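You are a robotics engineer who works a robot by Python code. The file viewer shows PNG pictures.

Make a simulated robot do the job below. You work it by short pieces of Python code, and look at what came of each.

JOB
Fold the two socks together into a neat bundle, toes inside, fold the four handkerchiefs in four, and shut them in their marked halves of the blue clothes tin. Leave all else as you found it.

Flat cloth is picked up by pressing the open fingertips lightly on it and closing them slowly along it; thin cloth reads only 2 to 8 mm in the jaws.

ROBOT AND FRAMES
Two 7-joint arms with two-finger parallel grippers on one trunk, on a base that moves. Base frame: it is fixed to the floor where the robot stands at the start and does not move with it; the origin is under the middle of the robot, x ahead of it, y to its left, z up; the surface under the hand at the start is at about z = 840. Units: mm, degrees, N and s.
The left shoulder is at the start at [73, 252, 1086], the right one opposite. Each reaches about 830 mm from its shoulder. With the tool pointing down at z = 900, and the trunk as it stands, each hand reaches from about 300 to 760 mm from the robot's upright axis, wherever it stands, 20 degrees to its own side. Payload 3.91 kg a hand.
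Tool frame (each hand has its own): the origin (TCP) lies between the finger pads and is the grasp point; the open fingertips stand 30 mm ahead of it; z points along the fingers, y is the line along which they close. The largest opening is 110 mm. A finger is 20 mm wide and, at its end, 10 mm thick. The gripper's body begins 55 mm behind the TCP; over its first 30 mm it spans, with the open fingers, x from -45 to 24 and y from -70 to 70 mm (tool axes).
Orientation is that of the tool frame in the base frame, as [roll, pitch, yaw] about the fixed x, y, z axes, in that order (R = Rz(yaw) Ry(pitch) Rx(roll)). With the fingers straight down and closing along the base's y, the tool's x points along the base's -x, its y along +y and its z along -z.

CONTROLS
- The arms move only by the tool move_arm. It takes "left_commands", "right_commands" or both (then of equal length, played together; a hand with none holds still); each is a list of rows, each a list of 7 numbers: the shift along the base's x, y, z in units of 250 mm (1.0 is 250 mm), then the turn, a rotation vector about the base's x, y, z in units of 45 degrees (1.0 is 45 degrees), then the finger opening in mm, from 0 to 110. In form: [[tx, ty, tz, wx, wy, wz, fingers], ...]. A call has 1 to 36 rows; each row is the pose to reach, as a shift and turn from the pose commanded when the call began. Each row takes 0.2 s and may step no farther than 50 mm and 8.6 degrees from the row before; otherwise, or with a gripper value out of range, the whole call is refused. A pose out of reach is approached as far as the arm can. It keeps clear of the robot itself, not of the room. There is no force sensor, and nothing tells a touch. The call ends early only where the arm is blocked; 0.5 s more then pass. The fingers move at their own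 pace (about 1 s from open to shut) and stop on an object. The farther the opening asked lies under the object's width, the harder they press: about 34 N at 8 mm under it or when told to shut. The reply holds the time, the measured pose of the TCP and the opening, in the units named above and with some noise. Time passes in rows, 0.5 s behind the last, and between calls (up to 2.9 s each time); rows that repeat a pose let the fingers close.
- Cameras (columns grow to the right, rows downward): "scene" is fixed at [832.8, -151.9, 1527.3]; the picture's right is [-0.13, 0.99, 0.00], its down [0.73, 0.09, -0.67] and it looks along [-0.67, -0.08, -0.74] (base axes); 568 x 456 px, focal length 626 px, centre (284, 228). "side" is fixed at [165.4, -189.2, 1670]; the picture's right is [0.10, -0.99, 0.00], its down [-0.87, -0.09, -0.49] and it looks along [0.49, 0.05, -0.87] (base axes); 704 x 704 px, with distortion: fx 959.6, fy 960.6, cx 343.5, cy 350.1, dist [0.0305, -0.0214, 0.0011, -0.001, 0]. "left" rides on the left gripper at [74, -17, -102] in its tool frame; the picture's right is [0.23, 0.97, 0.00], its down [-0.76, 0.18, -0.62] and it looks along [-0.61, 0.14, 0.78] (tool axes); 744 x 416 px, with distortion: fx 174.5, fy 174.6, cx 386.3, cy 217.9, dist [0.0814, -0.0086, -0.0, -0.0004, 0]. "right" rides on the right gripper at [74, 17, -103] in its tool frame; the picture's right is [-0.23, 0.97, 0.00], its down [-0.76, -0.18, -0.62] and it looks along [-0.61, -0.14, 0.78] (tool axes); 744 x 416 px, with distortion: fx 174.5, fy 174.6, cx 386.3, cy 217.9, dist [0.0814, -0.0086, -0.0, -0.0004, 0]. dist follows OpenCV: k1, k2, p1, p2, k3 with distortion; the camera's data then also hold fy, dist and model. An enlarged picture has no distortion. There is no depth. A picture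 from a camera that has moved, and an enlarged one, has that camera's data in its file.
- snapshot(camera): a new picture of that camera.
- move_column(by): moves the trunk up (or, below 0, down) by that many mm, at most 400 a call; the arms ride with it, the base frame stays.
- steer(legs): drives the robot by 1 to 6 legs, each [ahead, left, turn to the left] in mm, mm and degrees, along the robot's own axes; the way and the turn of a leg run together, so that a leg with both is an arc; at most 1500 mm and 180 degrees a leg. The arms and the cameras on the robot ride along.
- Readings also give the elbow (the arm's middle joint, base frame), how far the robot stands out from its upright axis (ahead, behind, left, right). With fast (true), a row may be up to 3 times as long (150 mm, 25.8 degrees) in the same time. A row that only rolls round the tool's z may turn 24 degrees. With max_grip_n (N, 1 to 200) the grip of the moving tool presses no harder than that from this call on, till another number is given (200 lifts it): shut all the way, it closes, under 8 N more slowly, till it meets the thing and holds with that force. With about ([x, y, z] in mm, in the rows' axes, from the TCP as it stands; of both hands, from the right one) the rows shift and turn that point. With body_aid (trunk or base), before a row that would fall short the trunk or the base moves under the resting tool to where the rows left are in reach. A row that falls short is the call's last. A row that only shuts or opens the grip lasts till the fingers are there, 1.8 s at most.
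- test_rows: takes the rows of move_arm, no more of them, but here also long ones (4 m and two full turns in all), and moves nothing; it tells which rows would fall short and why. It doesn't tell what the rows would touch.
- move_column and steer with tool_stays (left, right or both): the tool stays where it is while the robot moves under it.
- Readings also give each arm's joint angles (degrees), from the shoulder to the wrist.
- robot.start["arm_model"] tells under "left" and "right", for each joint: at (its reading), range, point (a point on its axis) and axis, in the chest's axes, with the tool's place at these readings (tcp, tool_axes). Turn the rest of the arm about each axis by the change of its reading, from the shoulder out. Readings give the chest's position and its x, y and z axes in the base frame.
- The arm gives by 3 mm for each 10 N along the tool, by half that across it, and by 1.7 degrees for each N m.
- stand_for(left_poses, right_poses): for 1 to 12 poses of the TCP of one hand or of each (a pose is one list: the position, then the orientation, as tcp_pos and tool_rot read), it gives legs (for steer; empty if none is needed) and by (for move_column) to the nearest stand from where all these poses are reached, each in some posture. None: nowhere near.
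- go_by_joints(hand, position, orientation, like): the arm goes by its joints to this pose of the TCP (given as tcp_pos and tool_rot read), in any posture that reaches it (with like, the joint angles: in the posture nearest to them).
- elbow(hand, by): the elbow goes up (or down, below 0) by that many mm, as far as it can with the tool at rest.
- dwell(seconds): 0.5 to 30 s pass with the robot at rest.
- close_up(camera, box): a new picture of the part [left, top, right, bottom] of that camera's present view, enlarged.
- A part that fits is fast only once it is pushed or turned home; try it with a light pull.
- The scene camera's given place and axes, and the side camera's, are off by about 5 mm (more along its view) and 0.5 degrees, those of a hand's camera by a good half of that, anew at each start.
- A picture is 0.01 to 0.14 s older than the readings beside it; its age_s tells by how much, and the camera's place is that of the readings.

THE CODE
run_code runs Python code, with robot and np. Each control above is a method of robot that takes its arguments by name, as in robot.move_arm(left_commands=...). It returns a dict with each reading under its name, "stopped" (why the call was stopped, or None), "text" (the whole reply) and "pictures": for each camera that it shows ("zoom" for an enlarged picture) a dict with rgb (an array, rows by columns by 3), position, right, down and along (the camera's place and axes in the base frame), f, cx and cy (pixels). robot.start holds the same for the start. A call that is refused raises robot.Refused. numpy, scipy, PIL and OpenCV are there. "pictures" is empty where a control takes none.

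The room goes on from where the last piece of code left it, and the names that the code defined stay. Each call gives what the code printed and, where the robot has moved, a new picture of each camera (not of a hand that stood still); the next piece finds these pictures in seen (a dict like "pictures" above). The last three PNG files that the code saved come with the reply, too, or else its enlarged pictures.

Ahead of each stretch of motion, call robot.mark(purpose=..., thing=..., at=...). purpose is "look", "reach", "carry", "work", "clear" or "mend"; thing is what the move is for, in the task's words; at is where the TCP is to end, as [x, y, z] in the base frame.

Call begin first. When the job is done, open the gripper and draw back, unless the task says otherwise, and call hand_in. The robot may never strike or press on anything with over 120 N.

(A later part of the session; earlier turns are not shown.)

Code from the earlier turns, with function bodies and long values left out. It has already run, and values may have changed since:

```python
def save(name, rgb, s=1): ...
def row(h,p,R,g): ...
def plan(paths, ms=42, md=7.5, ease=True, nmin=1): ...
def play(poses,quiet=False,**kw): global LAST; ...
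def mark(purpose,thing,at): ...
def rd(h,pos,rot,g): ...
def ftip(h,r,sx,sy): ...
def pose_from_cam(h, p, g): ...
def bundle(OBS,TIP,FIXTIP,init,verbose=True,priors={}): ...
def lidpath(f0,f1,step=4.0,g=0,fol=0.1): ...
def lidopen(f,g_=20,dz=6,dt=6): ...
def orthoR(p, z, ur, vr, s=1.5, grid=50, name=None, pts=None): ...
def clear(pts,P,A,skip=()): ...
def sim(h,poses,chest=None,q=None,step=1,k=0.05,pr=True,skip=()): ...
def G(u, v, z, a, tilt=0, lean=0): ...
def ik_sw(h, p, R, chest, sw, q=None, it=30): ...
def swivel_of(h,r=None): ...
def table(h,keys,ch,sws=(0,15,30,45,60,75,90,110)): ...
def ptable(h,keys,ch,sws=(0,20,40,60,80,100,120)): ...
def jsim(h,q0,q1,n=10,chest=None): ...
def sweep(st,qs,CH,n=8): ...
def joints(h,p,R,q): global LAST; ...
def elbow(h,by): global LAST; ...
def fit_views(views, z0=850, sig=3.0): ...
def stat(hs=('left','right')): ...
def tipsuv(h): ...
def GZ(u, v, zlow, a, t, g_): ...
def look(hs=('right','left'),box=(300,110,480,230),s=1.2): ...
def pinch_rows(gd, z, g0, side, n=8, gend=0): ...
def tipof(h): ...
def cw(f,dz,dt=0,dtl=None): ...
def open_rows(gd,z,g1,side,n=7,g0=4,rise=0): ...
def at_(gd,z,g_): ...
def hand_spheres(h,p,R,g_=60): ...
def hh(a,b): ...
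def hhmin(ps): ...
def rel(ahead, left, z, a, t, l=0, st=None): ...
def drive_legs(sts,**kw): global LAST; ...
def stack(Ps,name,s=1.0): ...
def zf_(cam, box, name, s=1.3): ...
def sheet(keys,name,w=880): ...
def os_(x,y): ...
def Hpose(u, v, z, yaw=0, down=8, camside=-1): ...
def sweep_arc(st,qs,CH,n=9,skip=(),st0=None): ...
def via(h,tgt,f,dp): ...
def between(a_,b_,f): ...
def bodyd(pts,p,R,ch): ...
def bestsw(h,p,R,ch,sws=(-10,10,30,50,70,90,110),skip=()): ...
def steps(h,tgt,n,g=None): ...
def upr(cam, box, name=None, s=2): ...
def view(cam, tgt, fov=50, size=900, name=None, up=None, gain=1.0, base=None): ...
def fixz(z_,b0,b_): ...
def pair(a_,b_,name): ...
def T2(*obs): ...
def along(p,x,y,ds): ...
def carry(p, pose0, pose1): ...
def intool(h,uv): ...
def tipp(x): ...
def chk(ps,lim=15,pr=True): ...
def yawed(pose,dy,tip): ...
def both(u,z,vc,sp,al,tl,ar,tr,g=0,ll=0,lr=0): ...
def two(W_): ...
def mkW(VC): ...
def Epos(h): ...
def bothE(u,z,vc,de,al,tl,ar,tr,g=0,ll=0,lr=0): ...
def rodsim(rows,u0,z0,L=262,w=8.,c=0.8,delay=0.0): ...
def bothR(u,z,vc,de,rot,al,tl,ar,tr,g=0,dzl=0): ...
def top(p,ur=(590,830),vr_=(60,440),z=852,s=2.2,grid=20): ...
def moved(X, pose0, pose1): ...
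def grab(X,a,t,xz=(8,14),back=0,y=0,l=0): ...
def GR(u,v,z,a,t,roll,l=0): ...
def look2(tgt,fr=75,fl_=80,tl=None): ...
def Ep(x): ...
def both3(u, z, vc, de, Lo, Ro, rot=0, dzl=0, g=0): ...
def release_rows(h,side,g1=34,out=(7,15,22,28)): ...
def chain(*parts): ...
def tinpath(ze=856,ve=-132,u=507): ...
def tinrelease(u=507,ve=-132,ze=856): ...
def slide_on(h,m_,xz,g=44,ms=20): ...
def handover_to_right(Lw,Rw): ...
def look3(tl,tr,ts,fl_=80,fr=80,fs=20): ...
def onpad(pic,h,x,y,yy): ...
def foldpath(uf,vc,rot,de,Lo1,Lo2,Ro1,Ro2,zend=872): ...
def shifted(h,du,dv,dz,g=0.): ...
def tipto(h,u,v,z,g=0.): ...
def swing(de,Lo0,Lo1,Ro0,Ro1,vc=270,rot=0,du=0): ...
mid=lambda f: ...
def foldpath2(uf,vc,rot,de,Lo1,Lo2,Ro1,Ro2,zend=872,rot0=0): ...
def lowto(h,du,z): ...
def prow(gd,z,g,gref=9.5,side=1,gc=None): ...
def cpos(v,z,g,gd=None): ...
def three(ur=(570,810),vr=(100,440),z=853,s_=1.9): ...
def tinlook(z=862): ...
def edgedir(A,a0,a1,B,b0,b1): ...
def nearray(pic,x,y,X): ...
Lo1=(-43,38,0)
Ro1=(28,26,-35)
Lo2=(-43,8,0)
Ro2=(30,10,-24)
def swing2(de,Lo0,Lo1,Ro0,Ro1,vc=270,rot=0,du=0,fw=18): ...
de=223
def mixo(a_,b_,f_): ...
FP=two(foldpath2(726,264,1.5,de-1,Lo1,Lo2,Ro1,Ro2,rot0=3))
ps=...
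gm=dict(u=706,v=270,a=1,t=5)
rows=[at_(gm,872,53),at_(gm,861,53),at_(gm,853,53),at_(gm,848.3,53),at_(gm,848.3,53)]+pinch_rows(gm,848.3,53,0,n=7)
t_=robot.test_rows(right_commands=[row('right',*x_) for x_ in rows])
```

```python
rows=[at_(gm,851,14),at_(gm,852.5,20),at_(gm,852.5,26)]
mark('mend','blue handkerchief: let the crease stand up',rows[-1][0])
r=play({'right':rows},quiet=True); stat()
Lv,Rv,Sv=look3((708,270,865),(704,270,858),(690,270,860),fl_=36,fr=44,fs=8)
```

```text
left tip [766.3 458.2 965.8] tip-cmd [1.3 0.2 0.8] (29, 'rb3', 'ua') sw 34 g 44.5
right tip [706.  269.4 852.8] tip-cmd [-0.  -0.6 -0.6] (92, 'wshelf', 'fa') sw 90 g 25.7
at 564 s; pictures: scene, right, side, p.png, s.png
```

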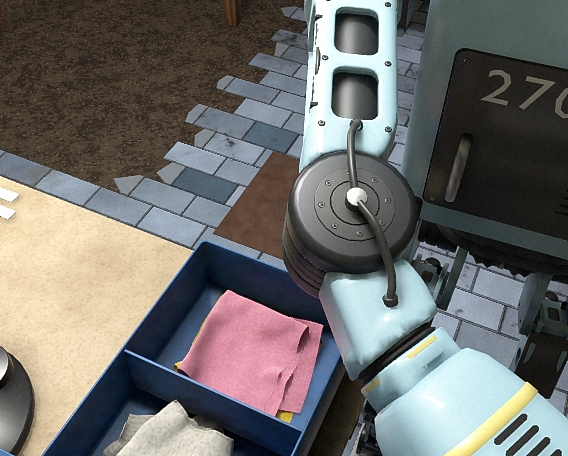

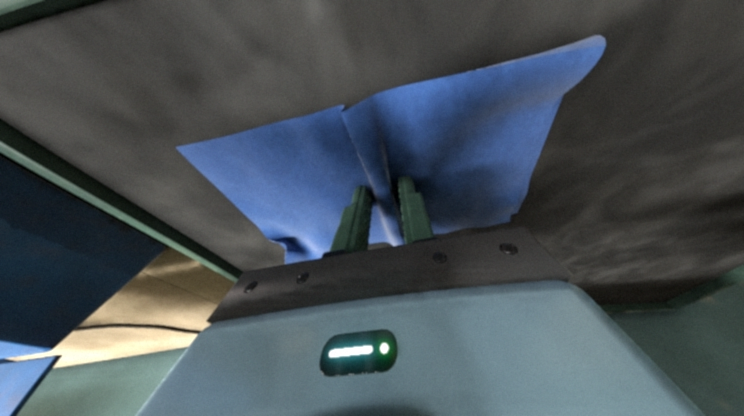

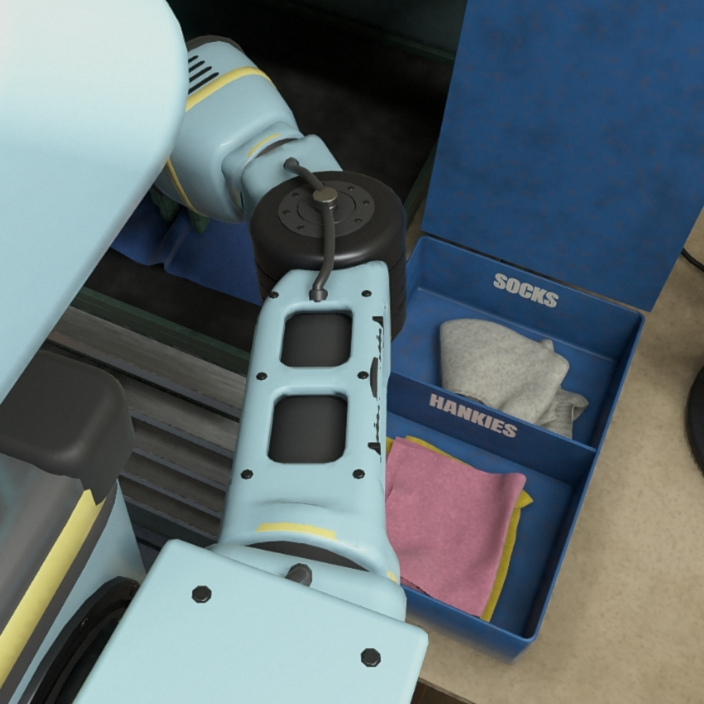

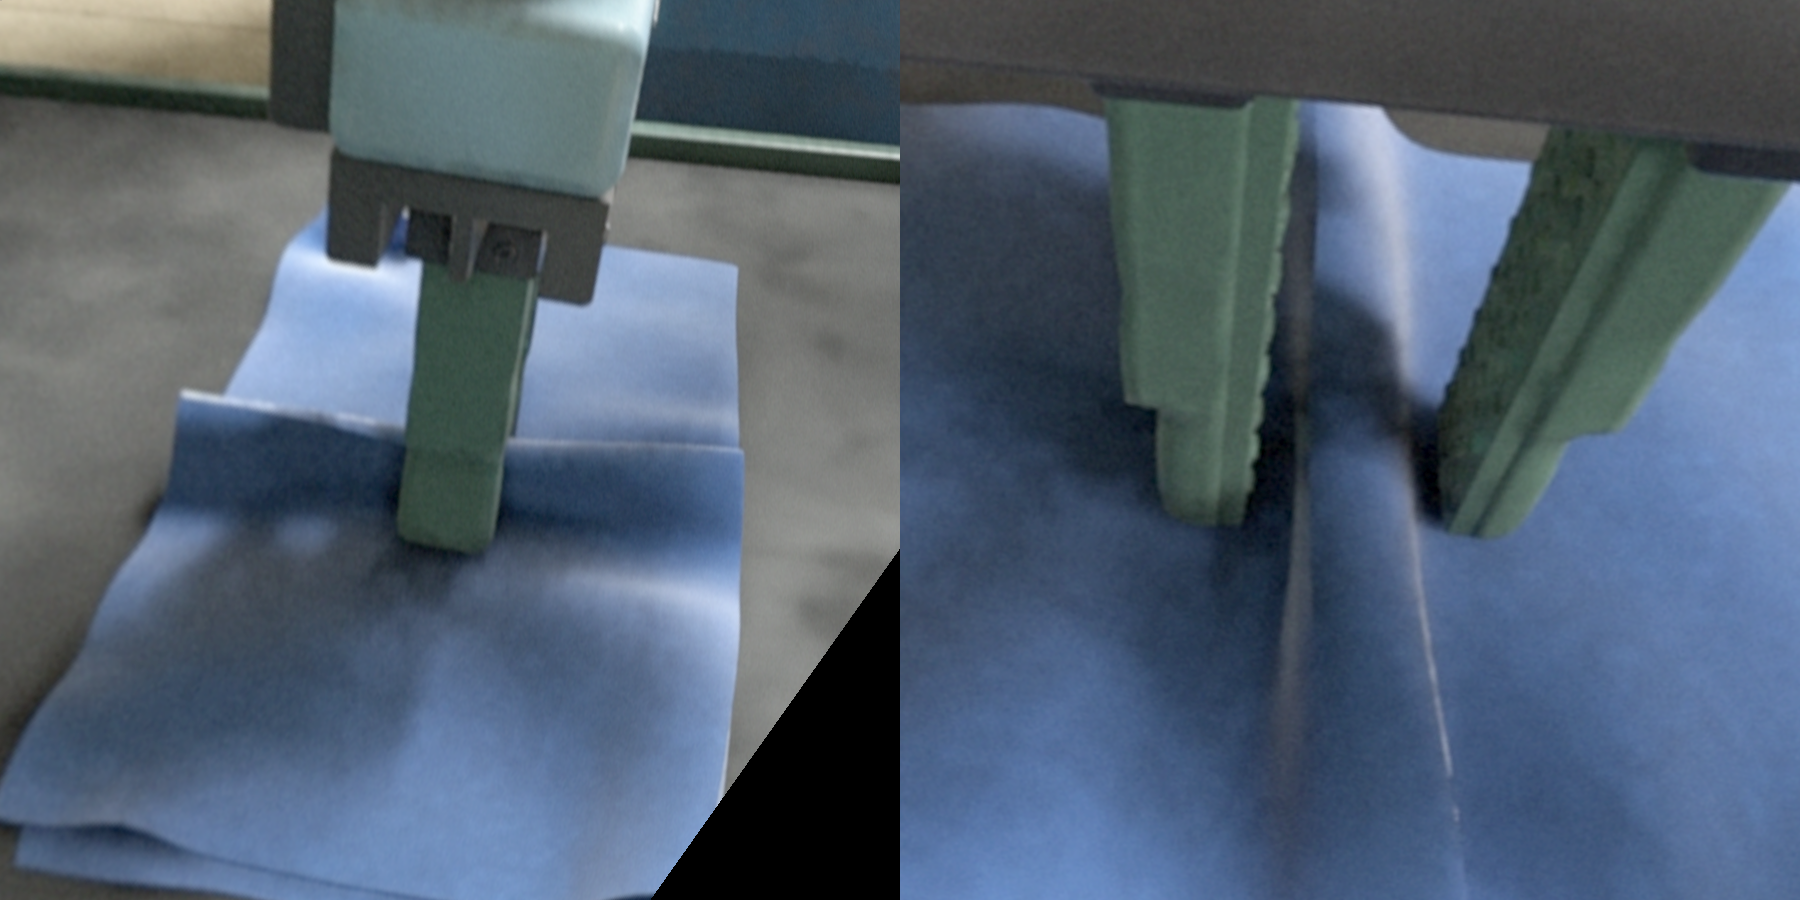

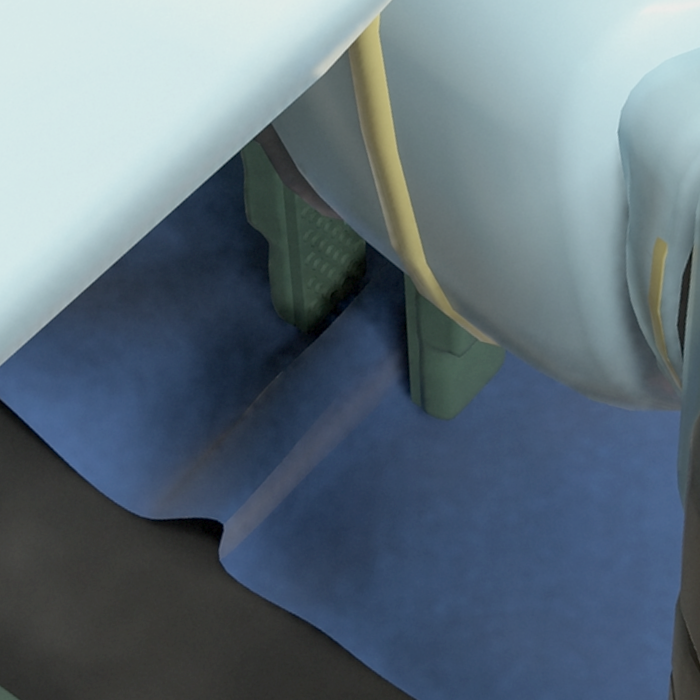

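```python
rows=[at_(gm,848.8,26),at_(gm,848.8,26)]+[at_(gm,848.8,g_) for g_ in (33,40,47,54)]+[at_(gm,848.8,54),at_(gm,857,54),at_(dict(gm,v=263),864,54),at_(dict(gm,v=261),864,54)]
r=play({'right':rows},quiet=True); stat()
Lv,Rv,Sv=look3((708,270,865),(704,262,858),(690,262,860),fl_=44,fr=70,fs=10); _=three((590,830),(100,440),853,1.9)
```

```text
left tip [766.3 458.1 965.7] tip-cmd [1.3 0.1 0.7] (29, 'rb3', 'ua') sw 34 g 44.5
right tip [705.5 261.1 864.6] tip-cmd [-0.5  0.1 -0.2] (86, 'wshelf', 'fa') sw 90 g 54.2
at 566 s; pictures: scene, right, side, p.png, s.png, t.png
```

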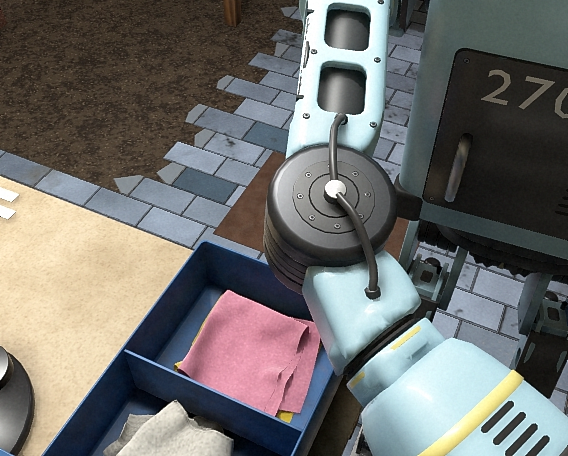

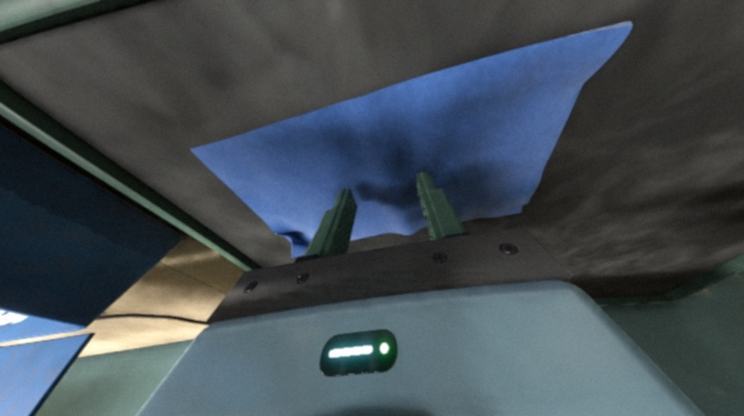

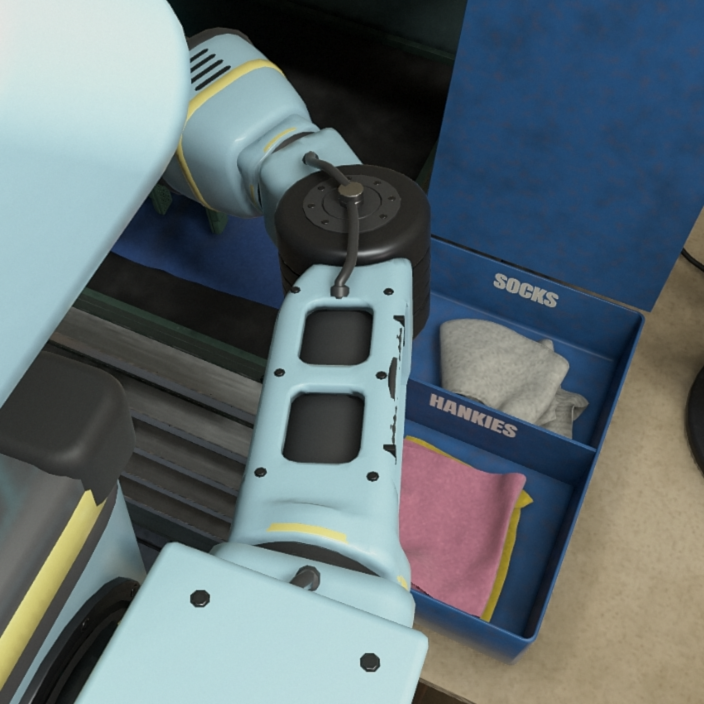

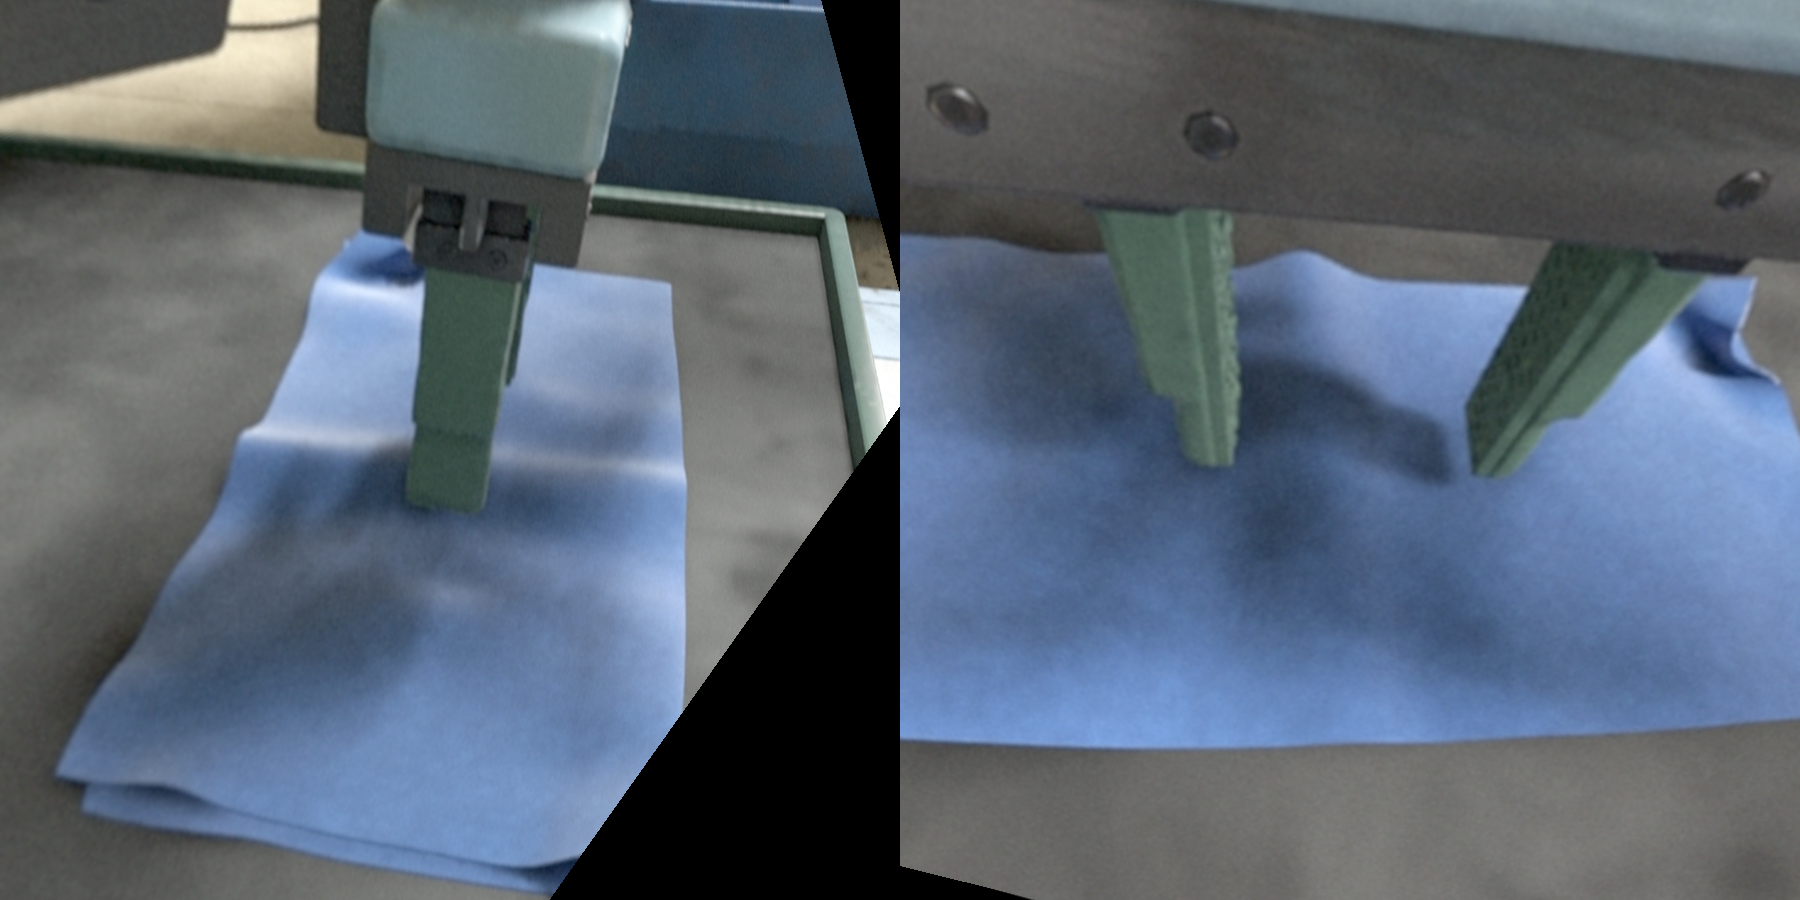

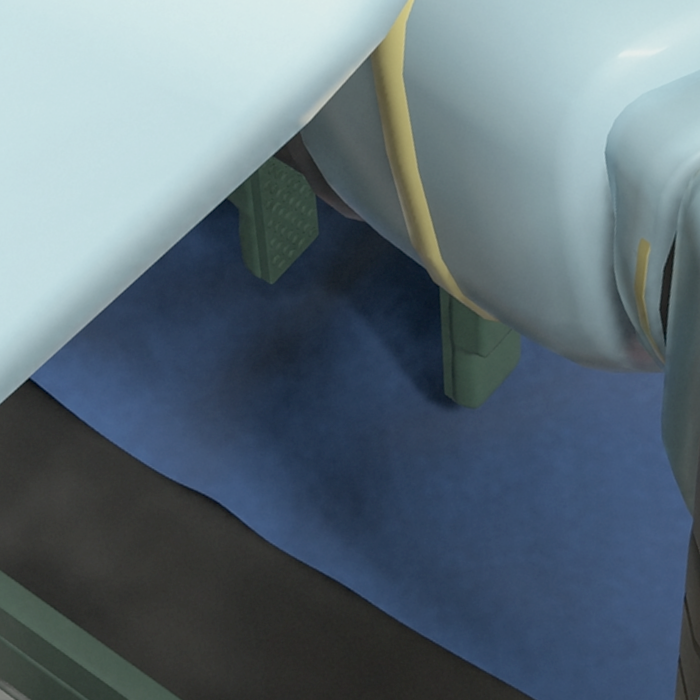

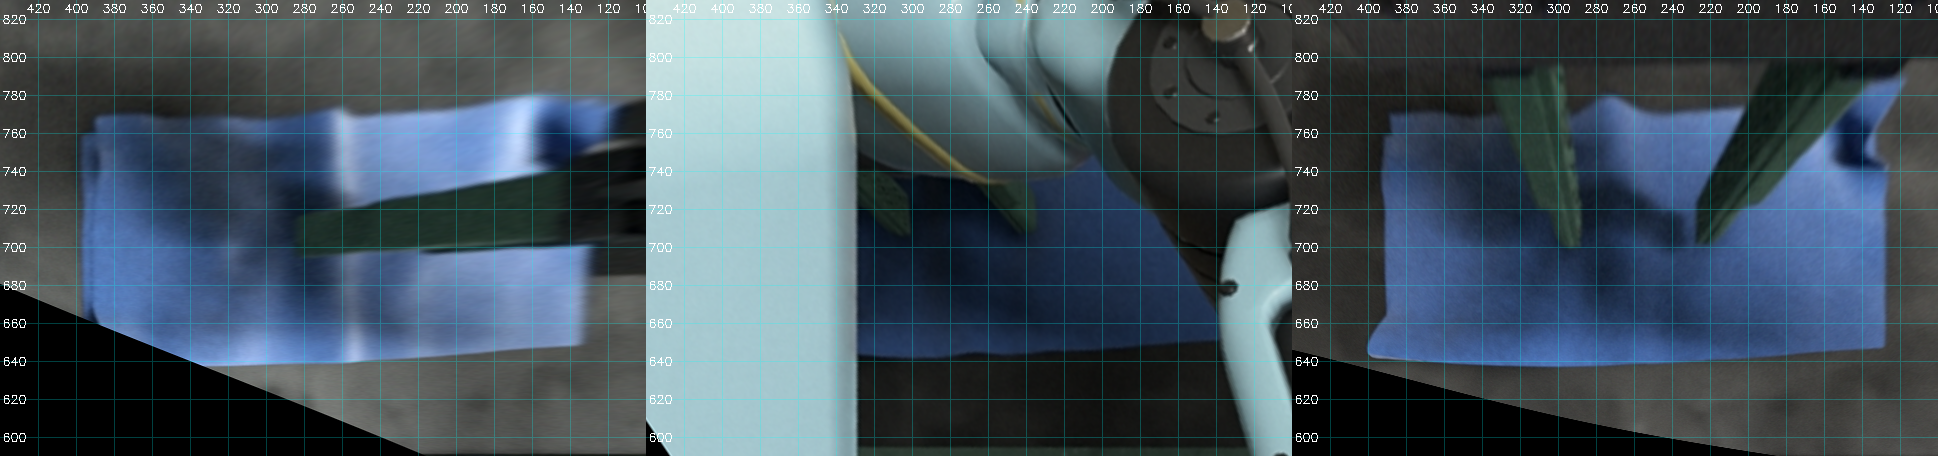

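```python
print('far peak',T2((Lv,245,432),(Rv,408,251)))
Rw_=view('right',(704,262,858),fov=110,size=1100,gain=1.4); Lw_=view('left',(708,290,860),fov=70,size=1100,gain=1.5); pair(Lw_,Rw_,'p.png')
```

```text
far peak (array([767.2, 274.6, 865.1]), [0.9, 0.9])
at 566 s; pictures: none, as the robot has not moved
```

```python
A_=view('left',(642,262,855),fov=24,size=900,gain=1.5); B_=view('side',(642,262,855),fov=7,size=900,gain=2.2); pair(A_,B_,'p.png')
im=top(robot.snapshot(camera='right')['pictures']['right'],(625,700),(110,410),853,5); save('s.png',im)
print(T2((Lv,686,478),(Sv,215,497)))
```

```text
(array([638.4, 260.1, 856.1]), [2.6, 2.6])
at 566 s; pictures: p.png, s.png
```

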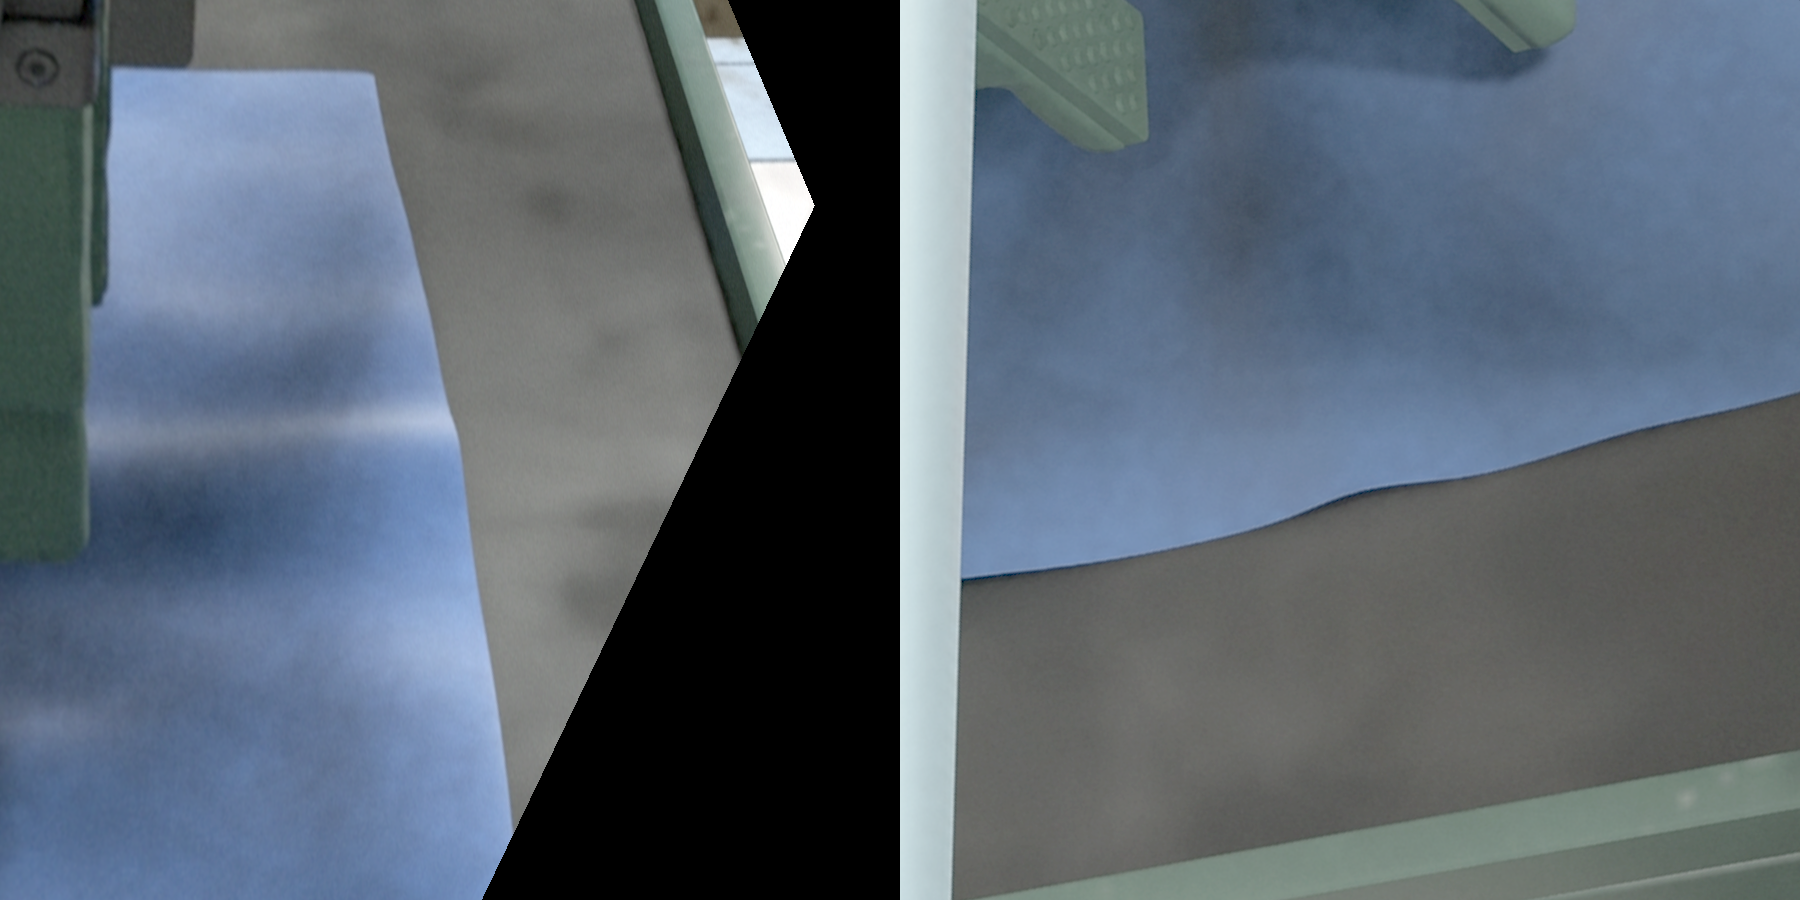

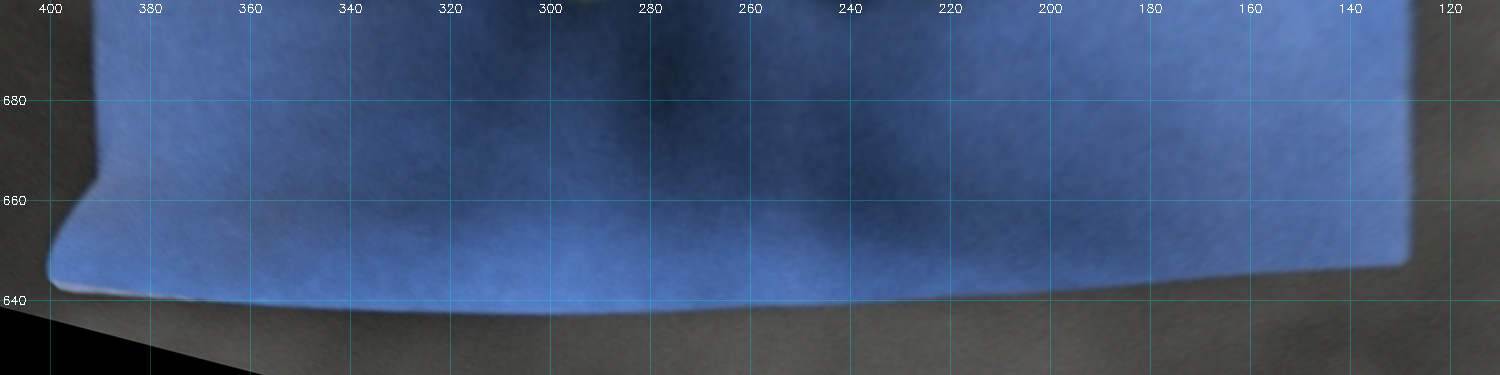

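```python
gm=dict(u=705,v=260.5,a=1,t=4)
def pinch2(gd,g0,z=848.6): return [at_(gd,857,g0),at_(gd,852,g0),at_(gd,z,g0),at_(gd,z,g0)]+[at_(gd,z,g_) for g_ in np.linspace(g0,20,6)[1:]]+[at_(gd,z+1,14),at_(gd,z+1.7,8),at_(gd,z+1.7,0),at_(gd,z+1.7,0)]
rows=pinch2(gm,56)
mark('work','blue handkerchief: pinch the crease for the second fold',rows[-1][0])
r=play({'right':rows},quiet=True); stat()
Lv,Rv,Sv=look3((708,264,865),(704,261,858),(690,261,860),fl_=50,fr=90,fs=12); _=three((590,830),(100,440),853,1.9)
```

```text
left tip [766.1 458.2 965.2] tip-cmd [1.1 0.2 0.2] (29, 'rb3', 'ua') sw 34 g 44.5
right tip [704.4 260.7 852.1] tip-cmd [-0.6  0.2  1.1] (90, 'wshelf', 'fa') sw 91 g 2.7
at 575 s; pictures: scene, right, side, p.png, s.png, t.png
```

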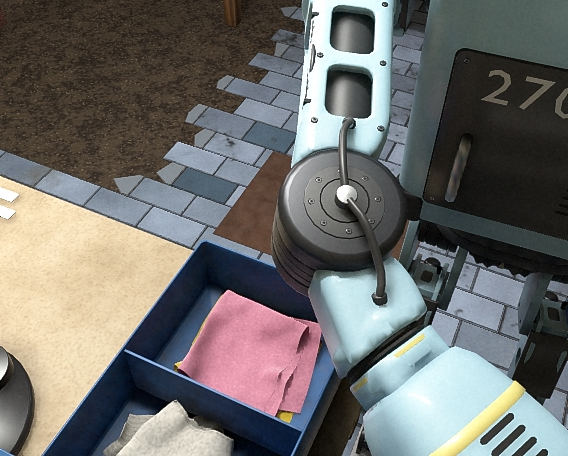

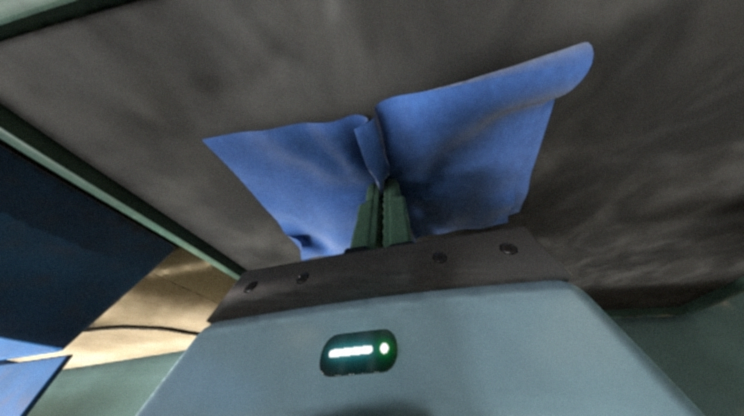

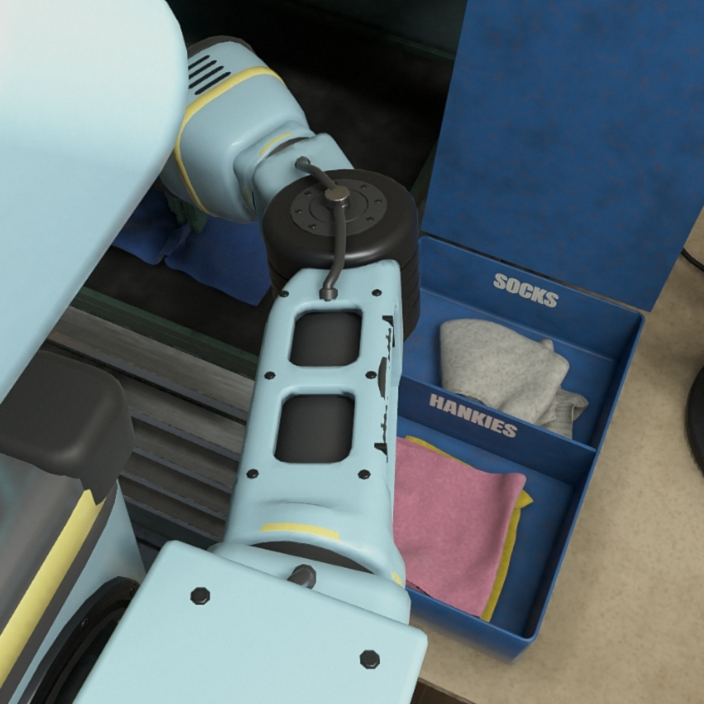

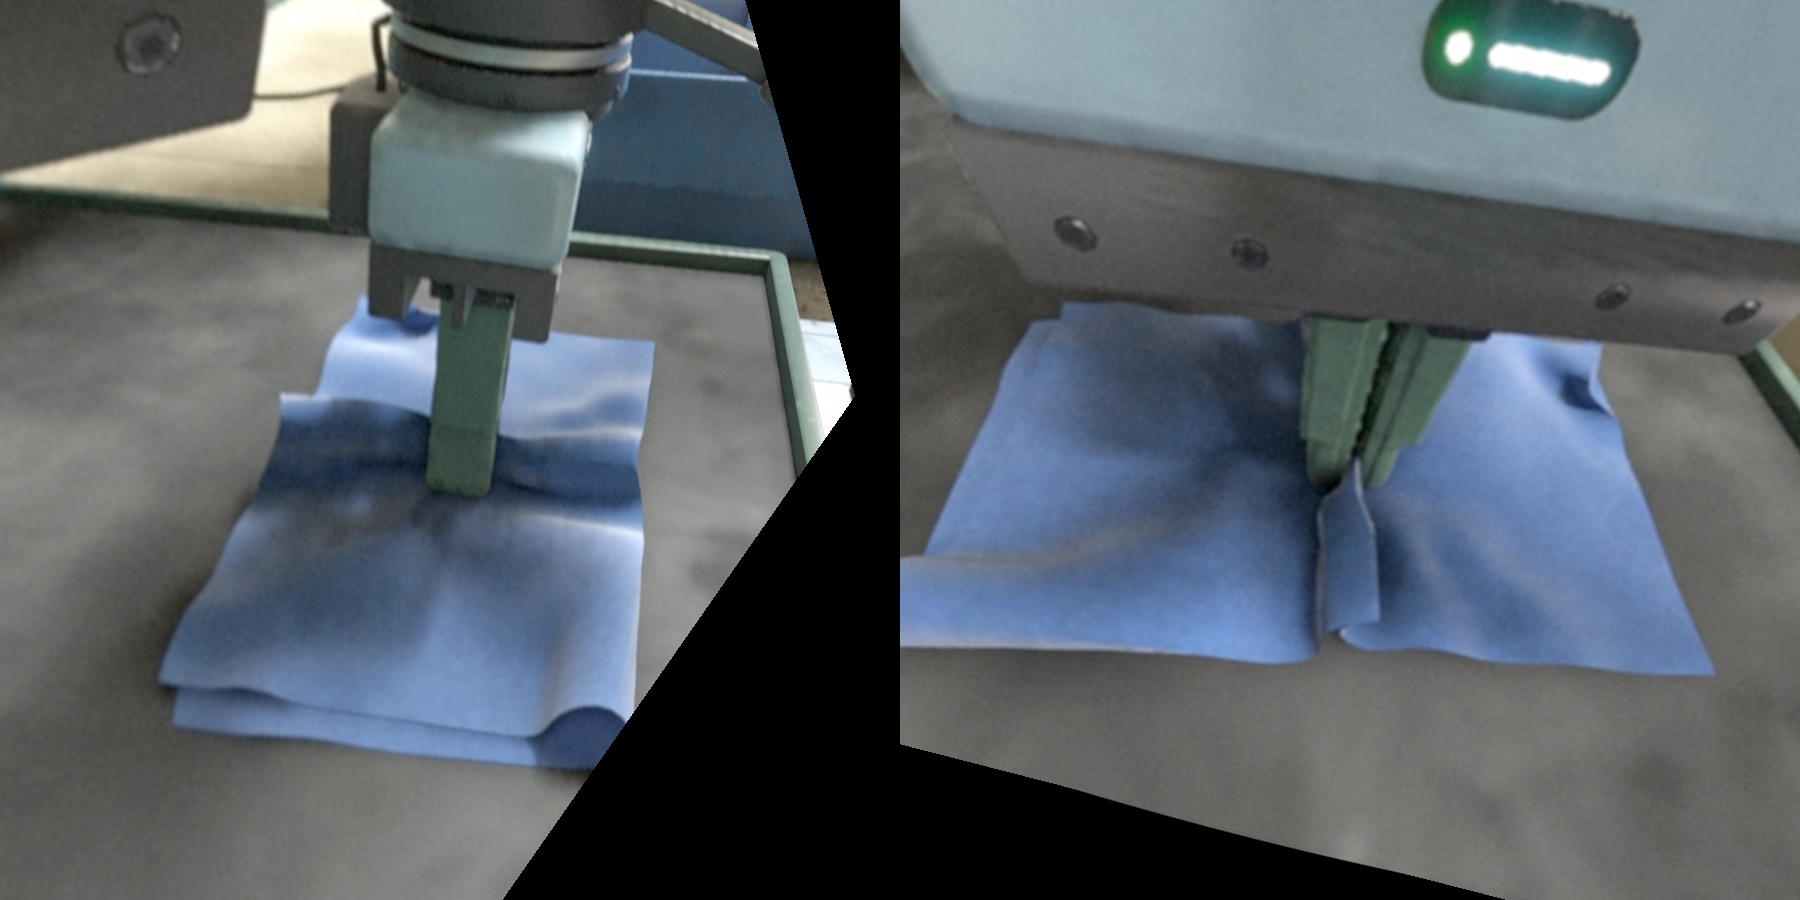

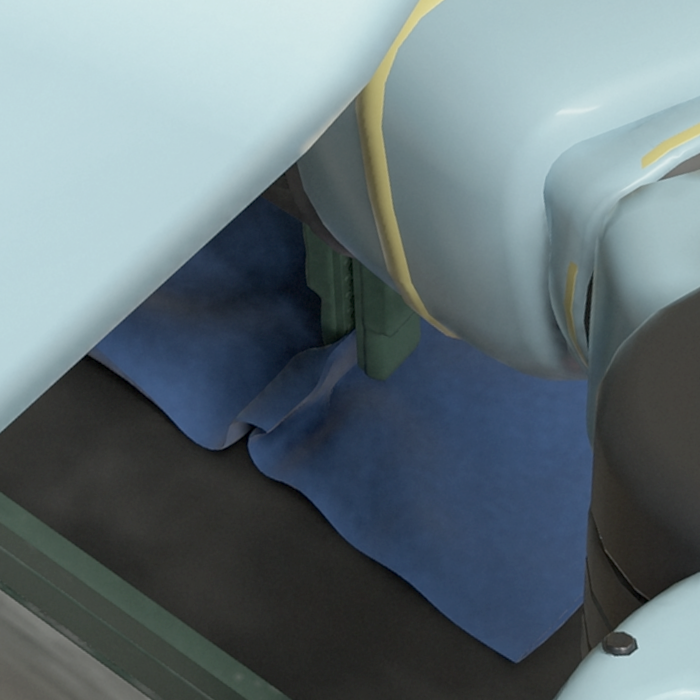

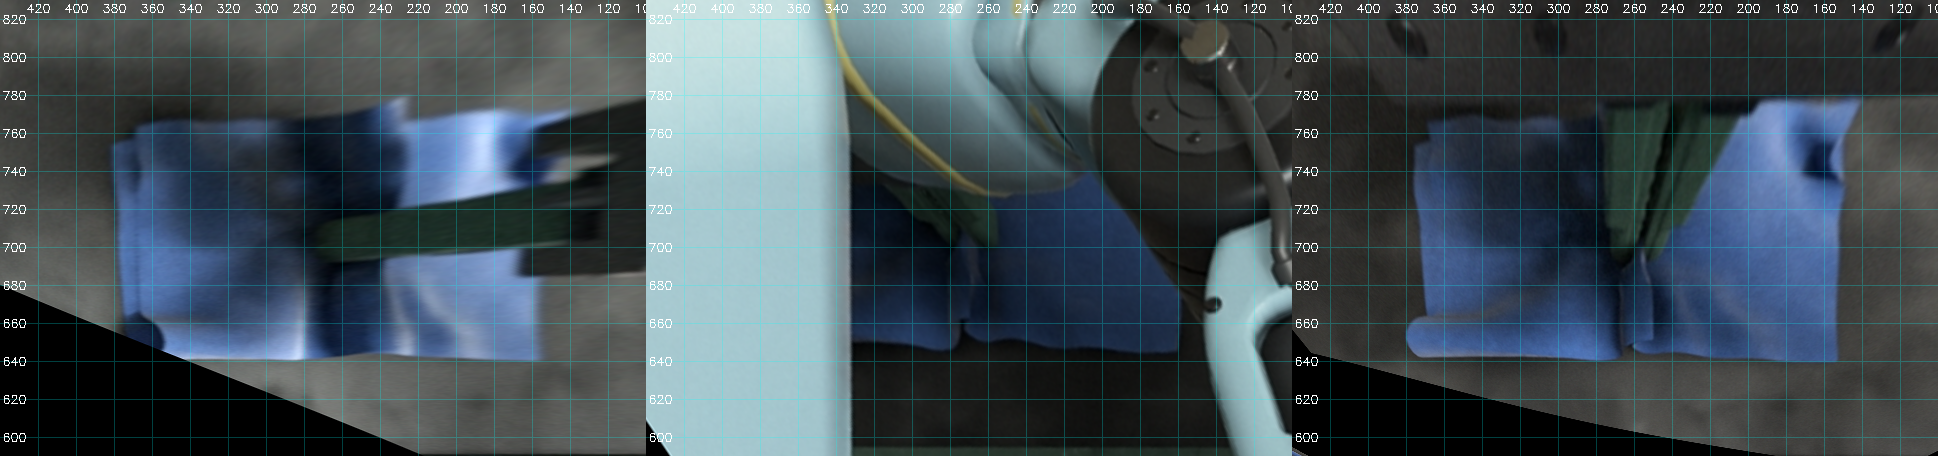

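```python
mark('carry','blue handkerchief: lift by its crease (second fold)',at_(gm,910,0)[0])
r=play(plan({'right':[at_(gm,910,0)]},ms=13),quiet=True); stat()
Lv,Rv,Sv=look3((710,262,885),(704,262,885),(690,262,885),fl_=44,fr=90,fs=12)
```

```text
left tip [766.2 458.2 965.1] tip-cmd [1.2 0.2 0.1] (29, 'rb3', 'ua') sw 34 g 44.5
right tip [704.5 260.1 910.5] tip-cmd [-0.5 -0.4 -0.2] (65, 'wshelf', 'fa') sw 90 g 2.7
at 577 s; pictures: scene, right, side, p.png, s.png
```

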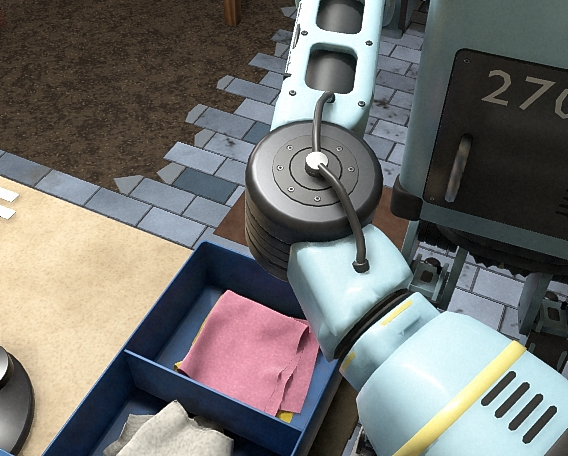

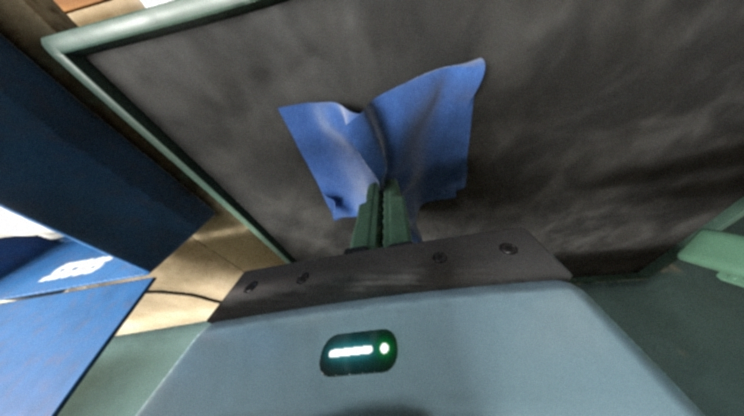

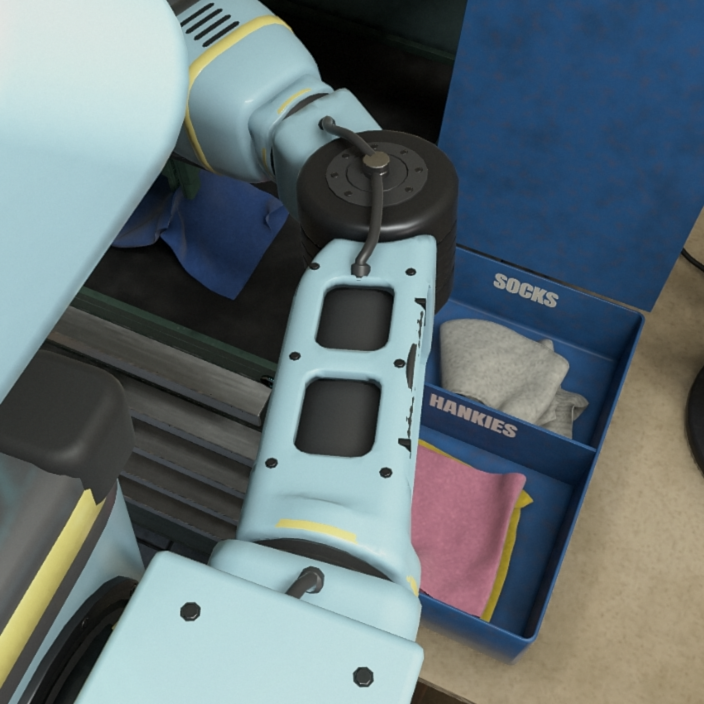

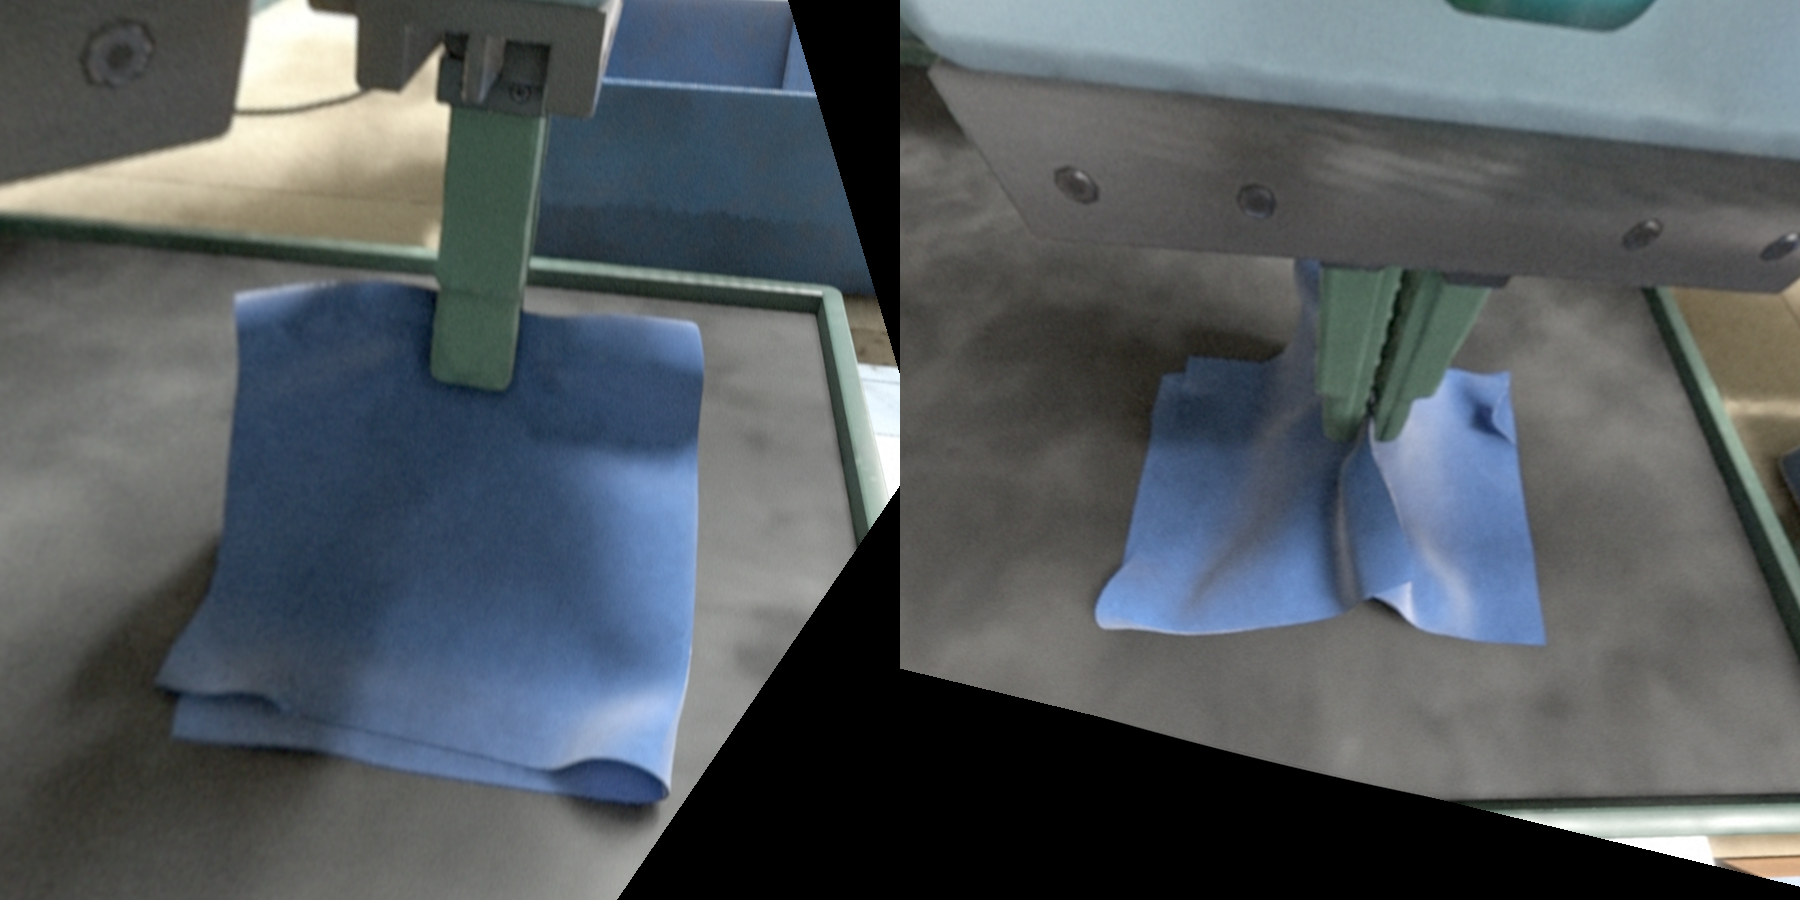

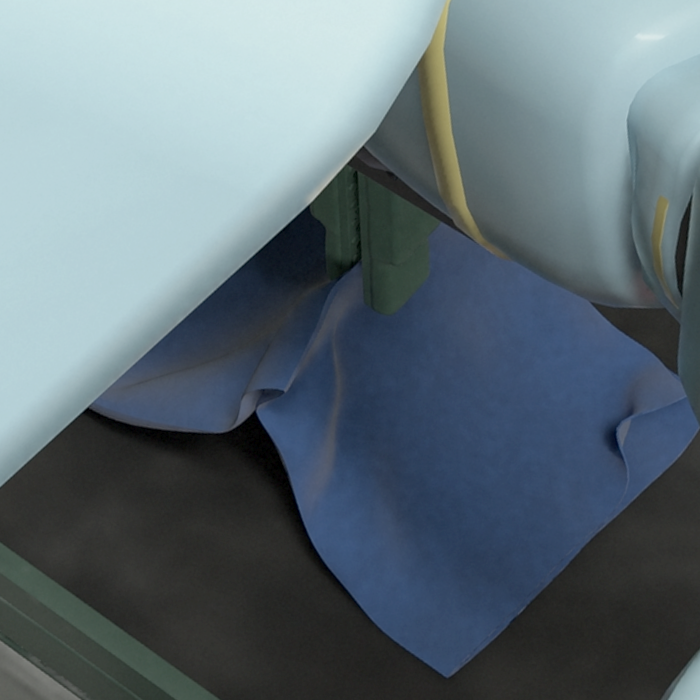

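```python
A_=view('scene',(505,-95,865),fov=20,size=900,gain=1.2); B_=view('side',(505,-95,865),fov=16,size=900,gain=1.3); pair(A_,B_,'p.png')
```

```text
at 577 s; pictures: p.png
```

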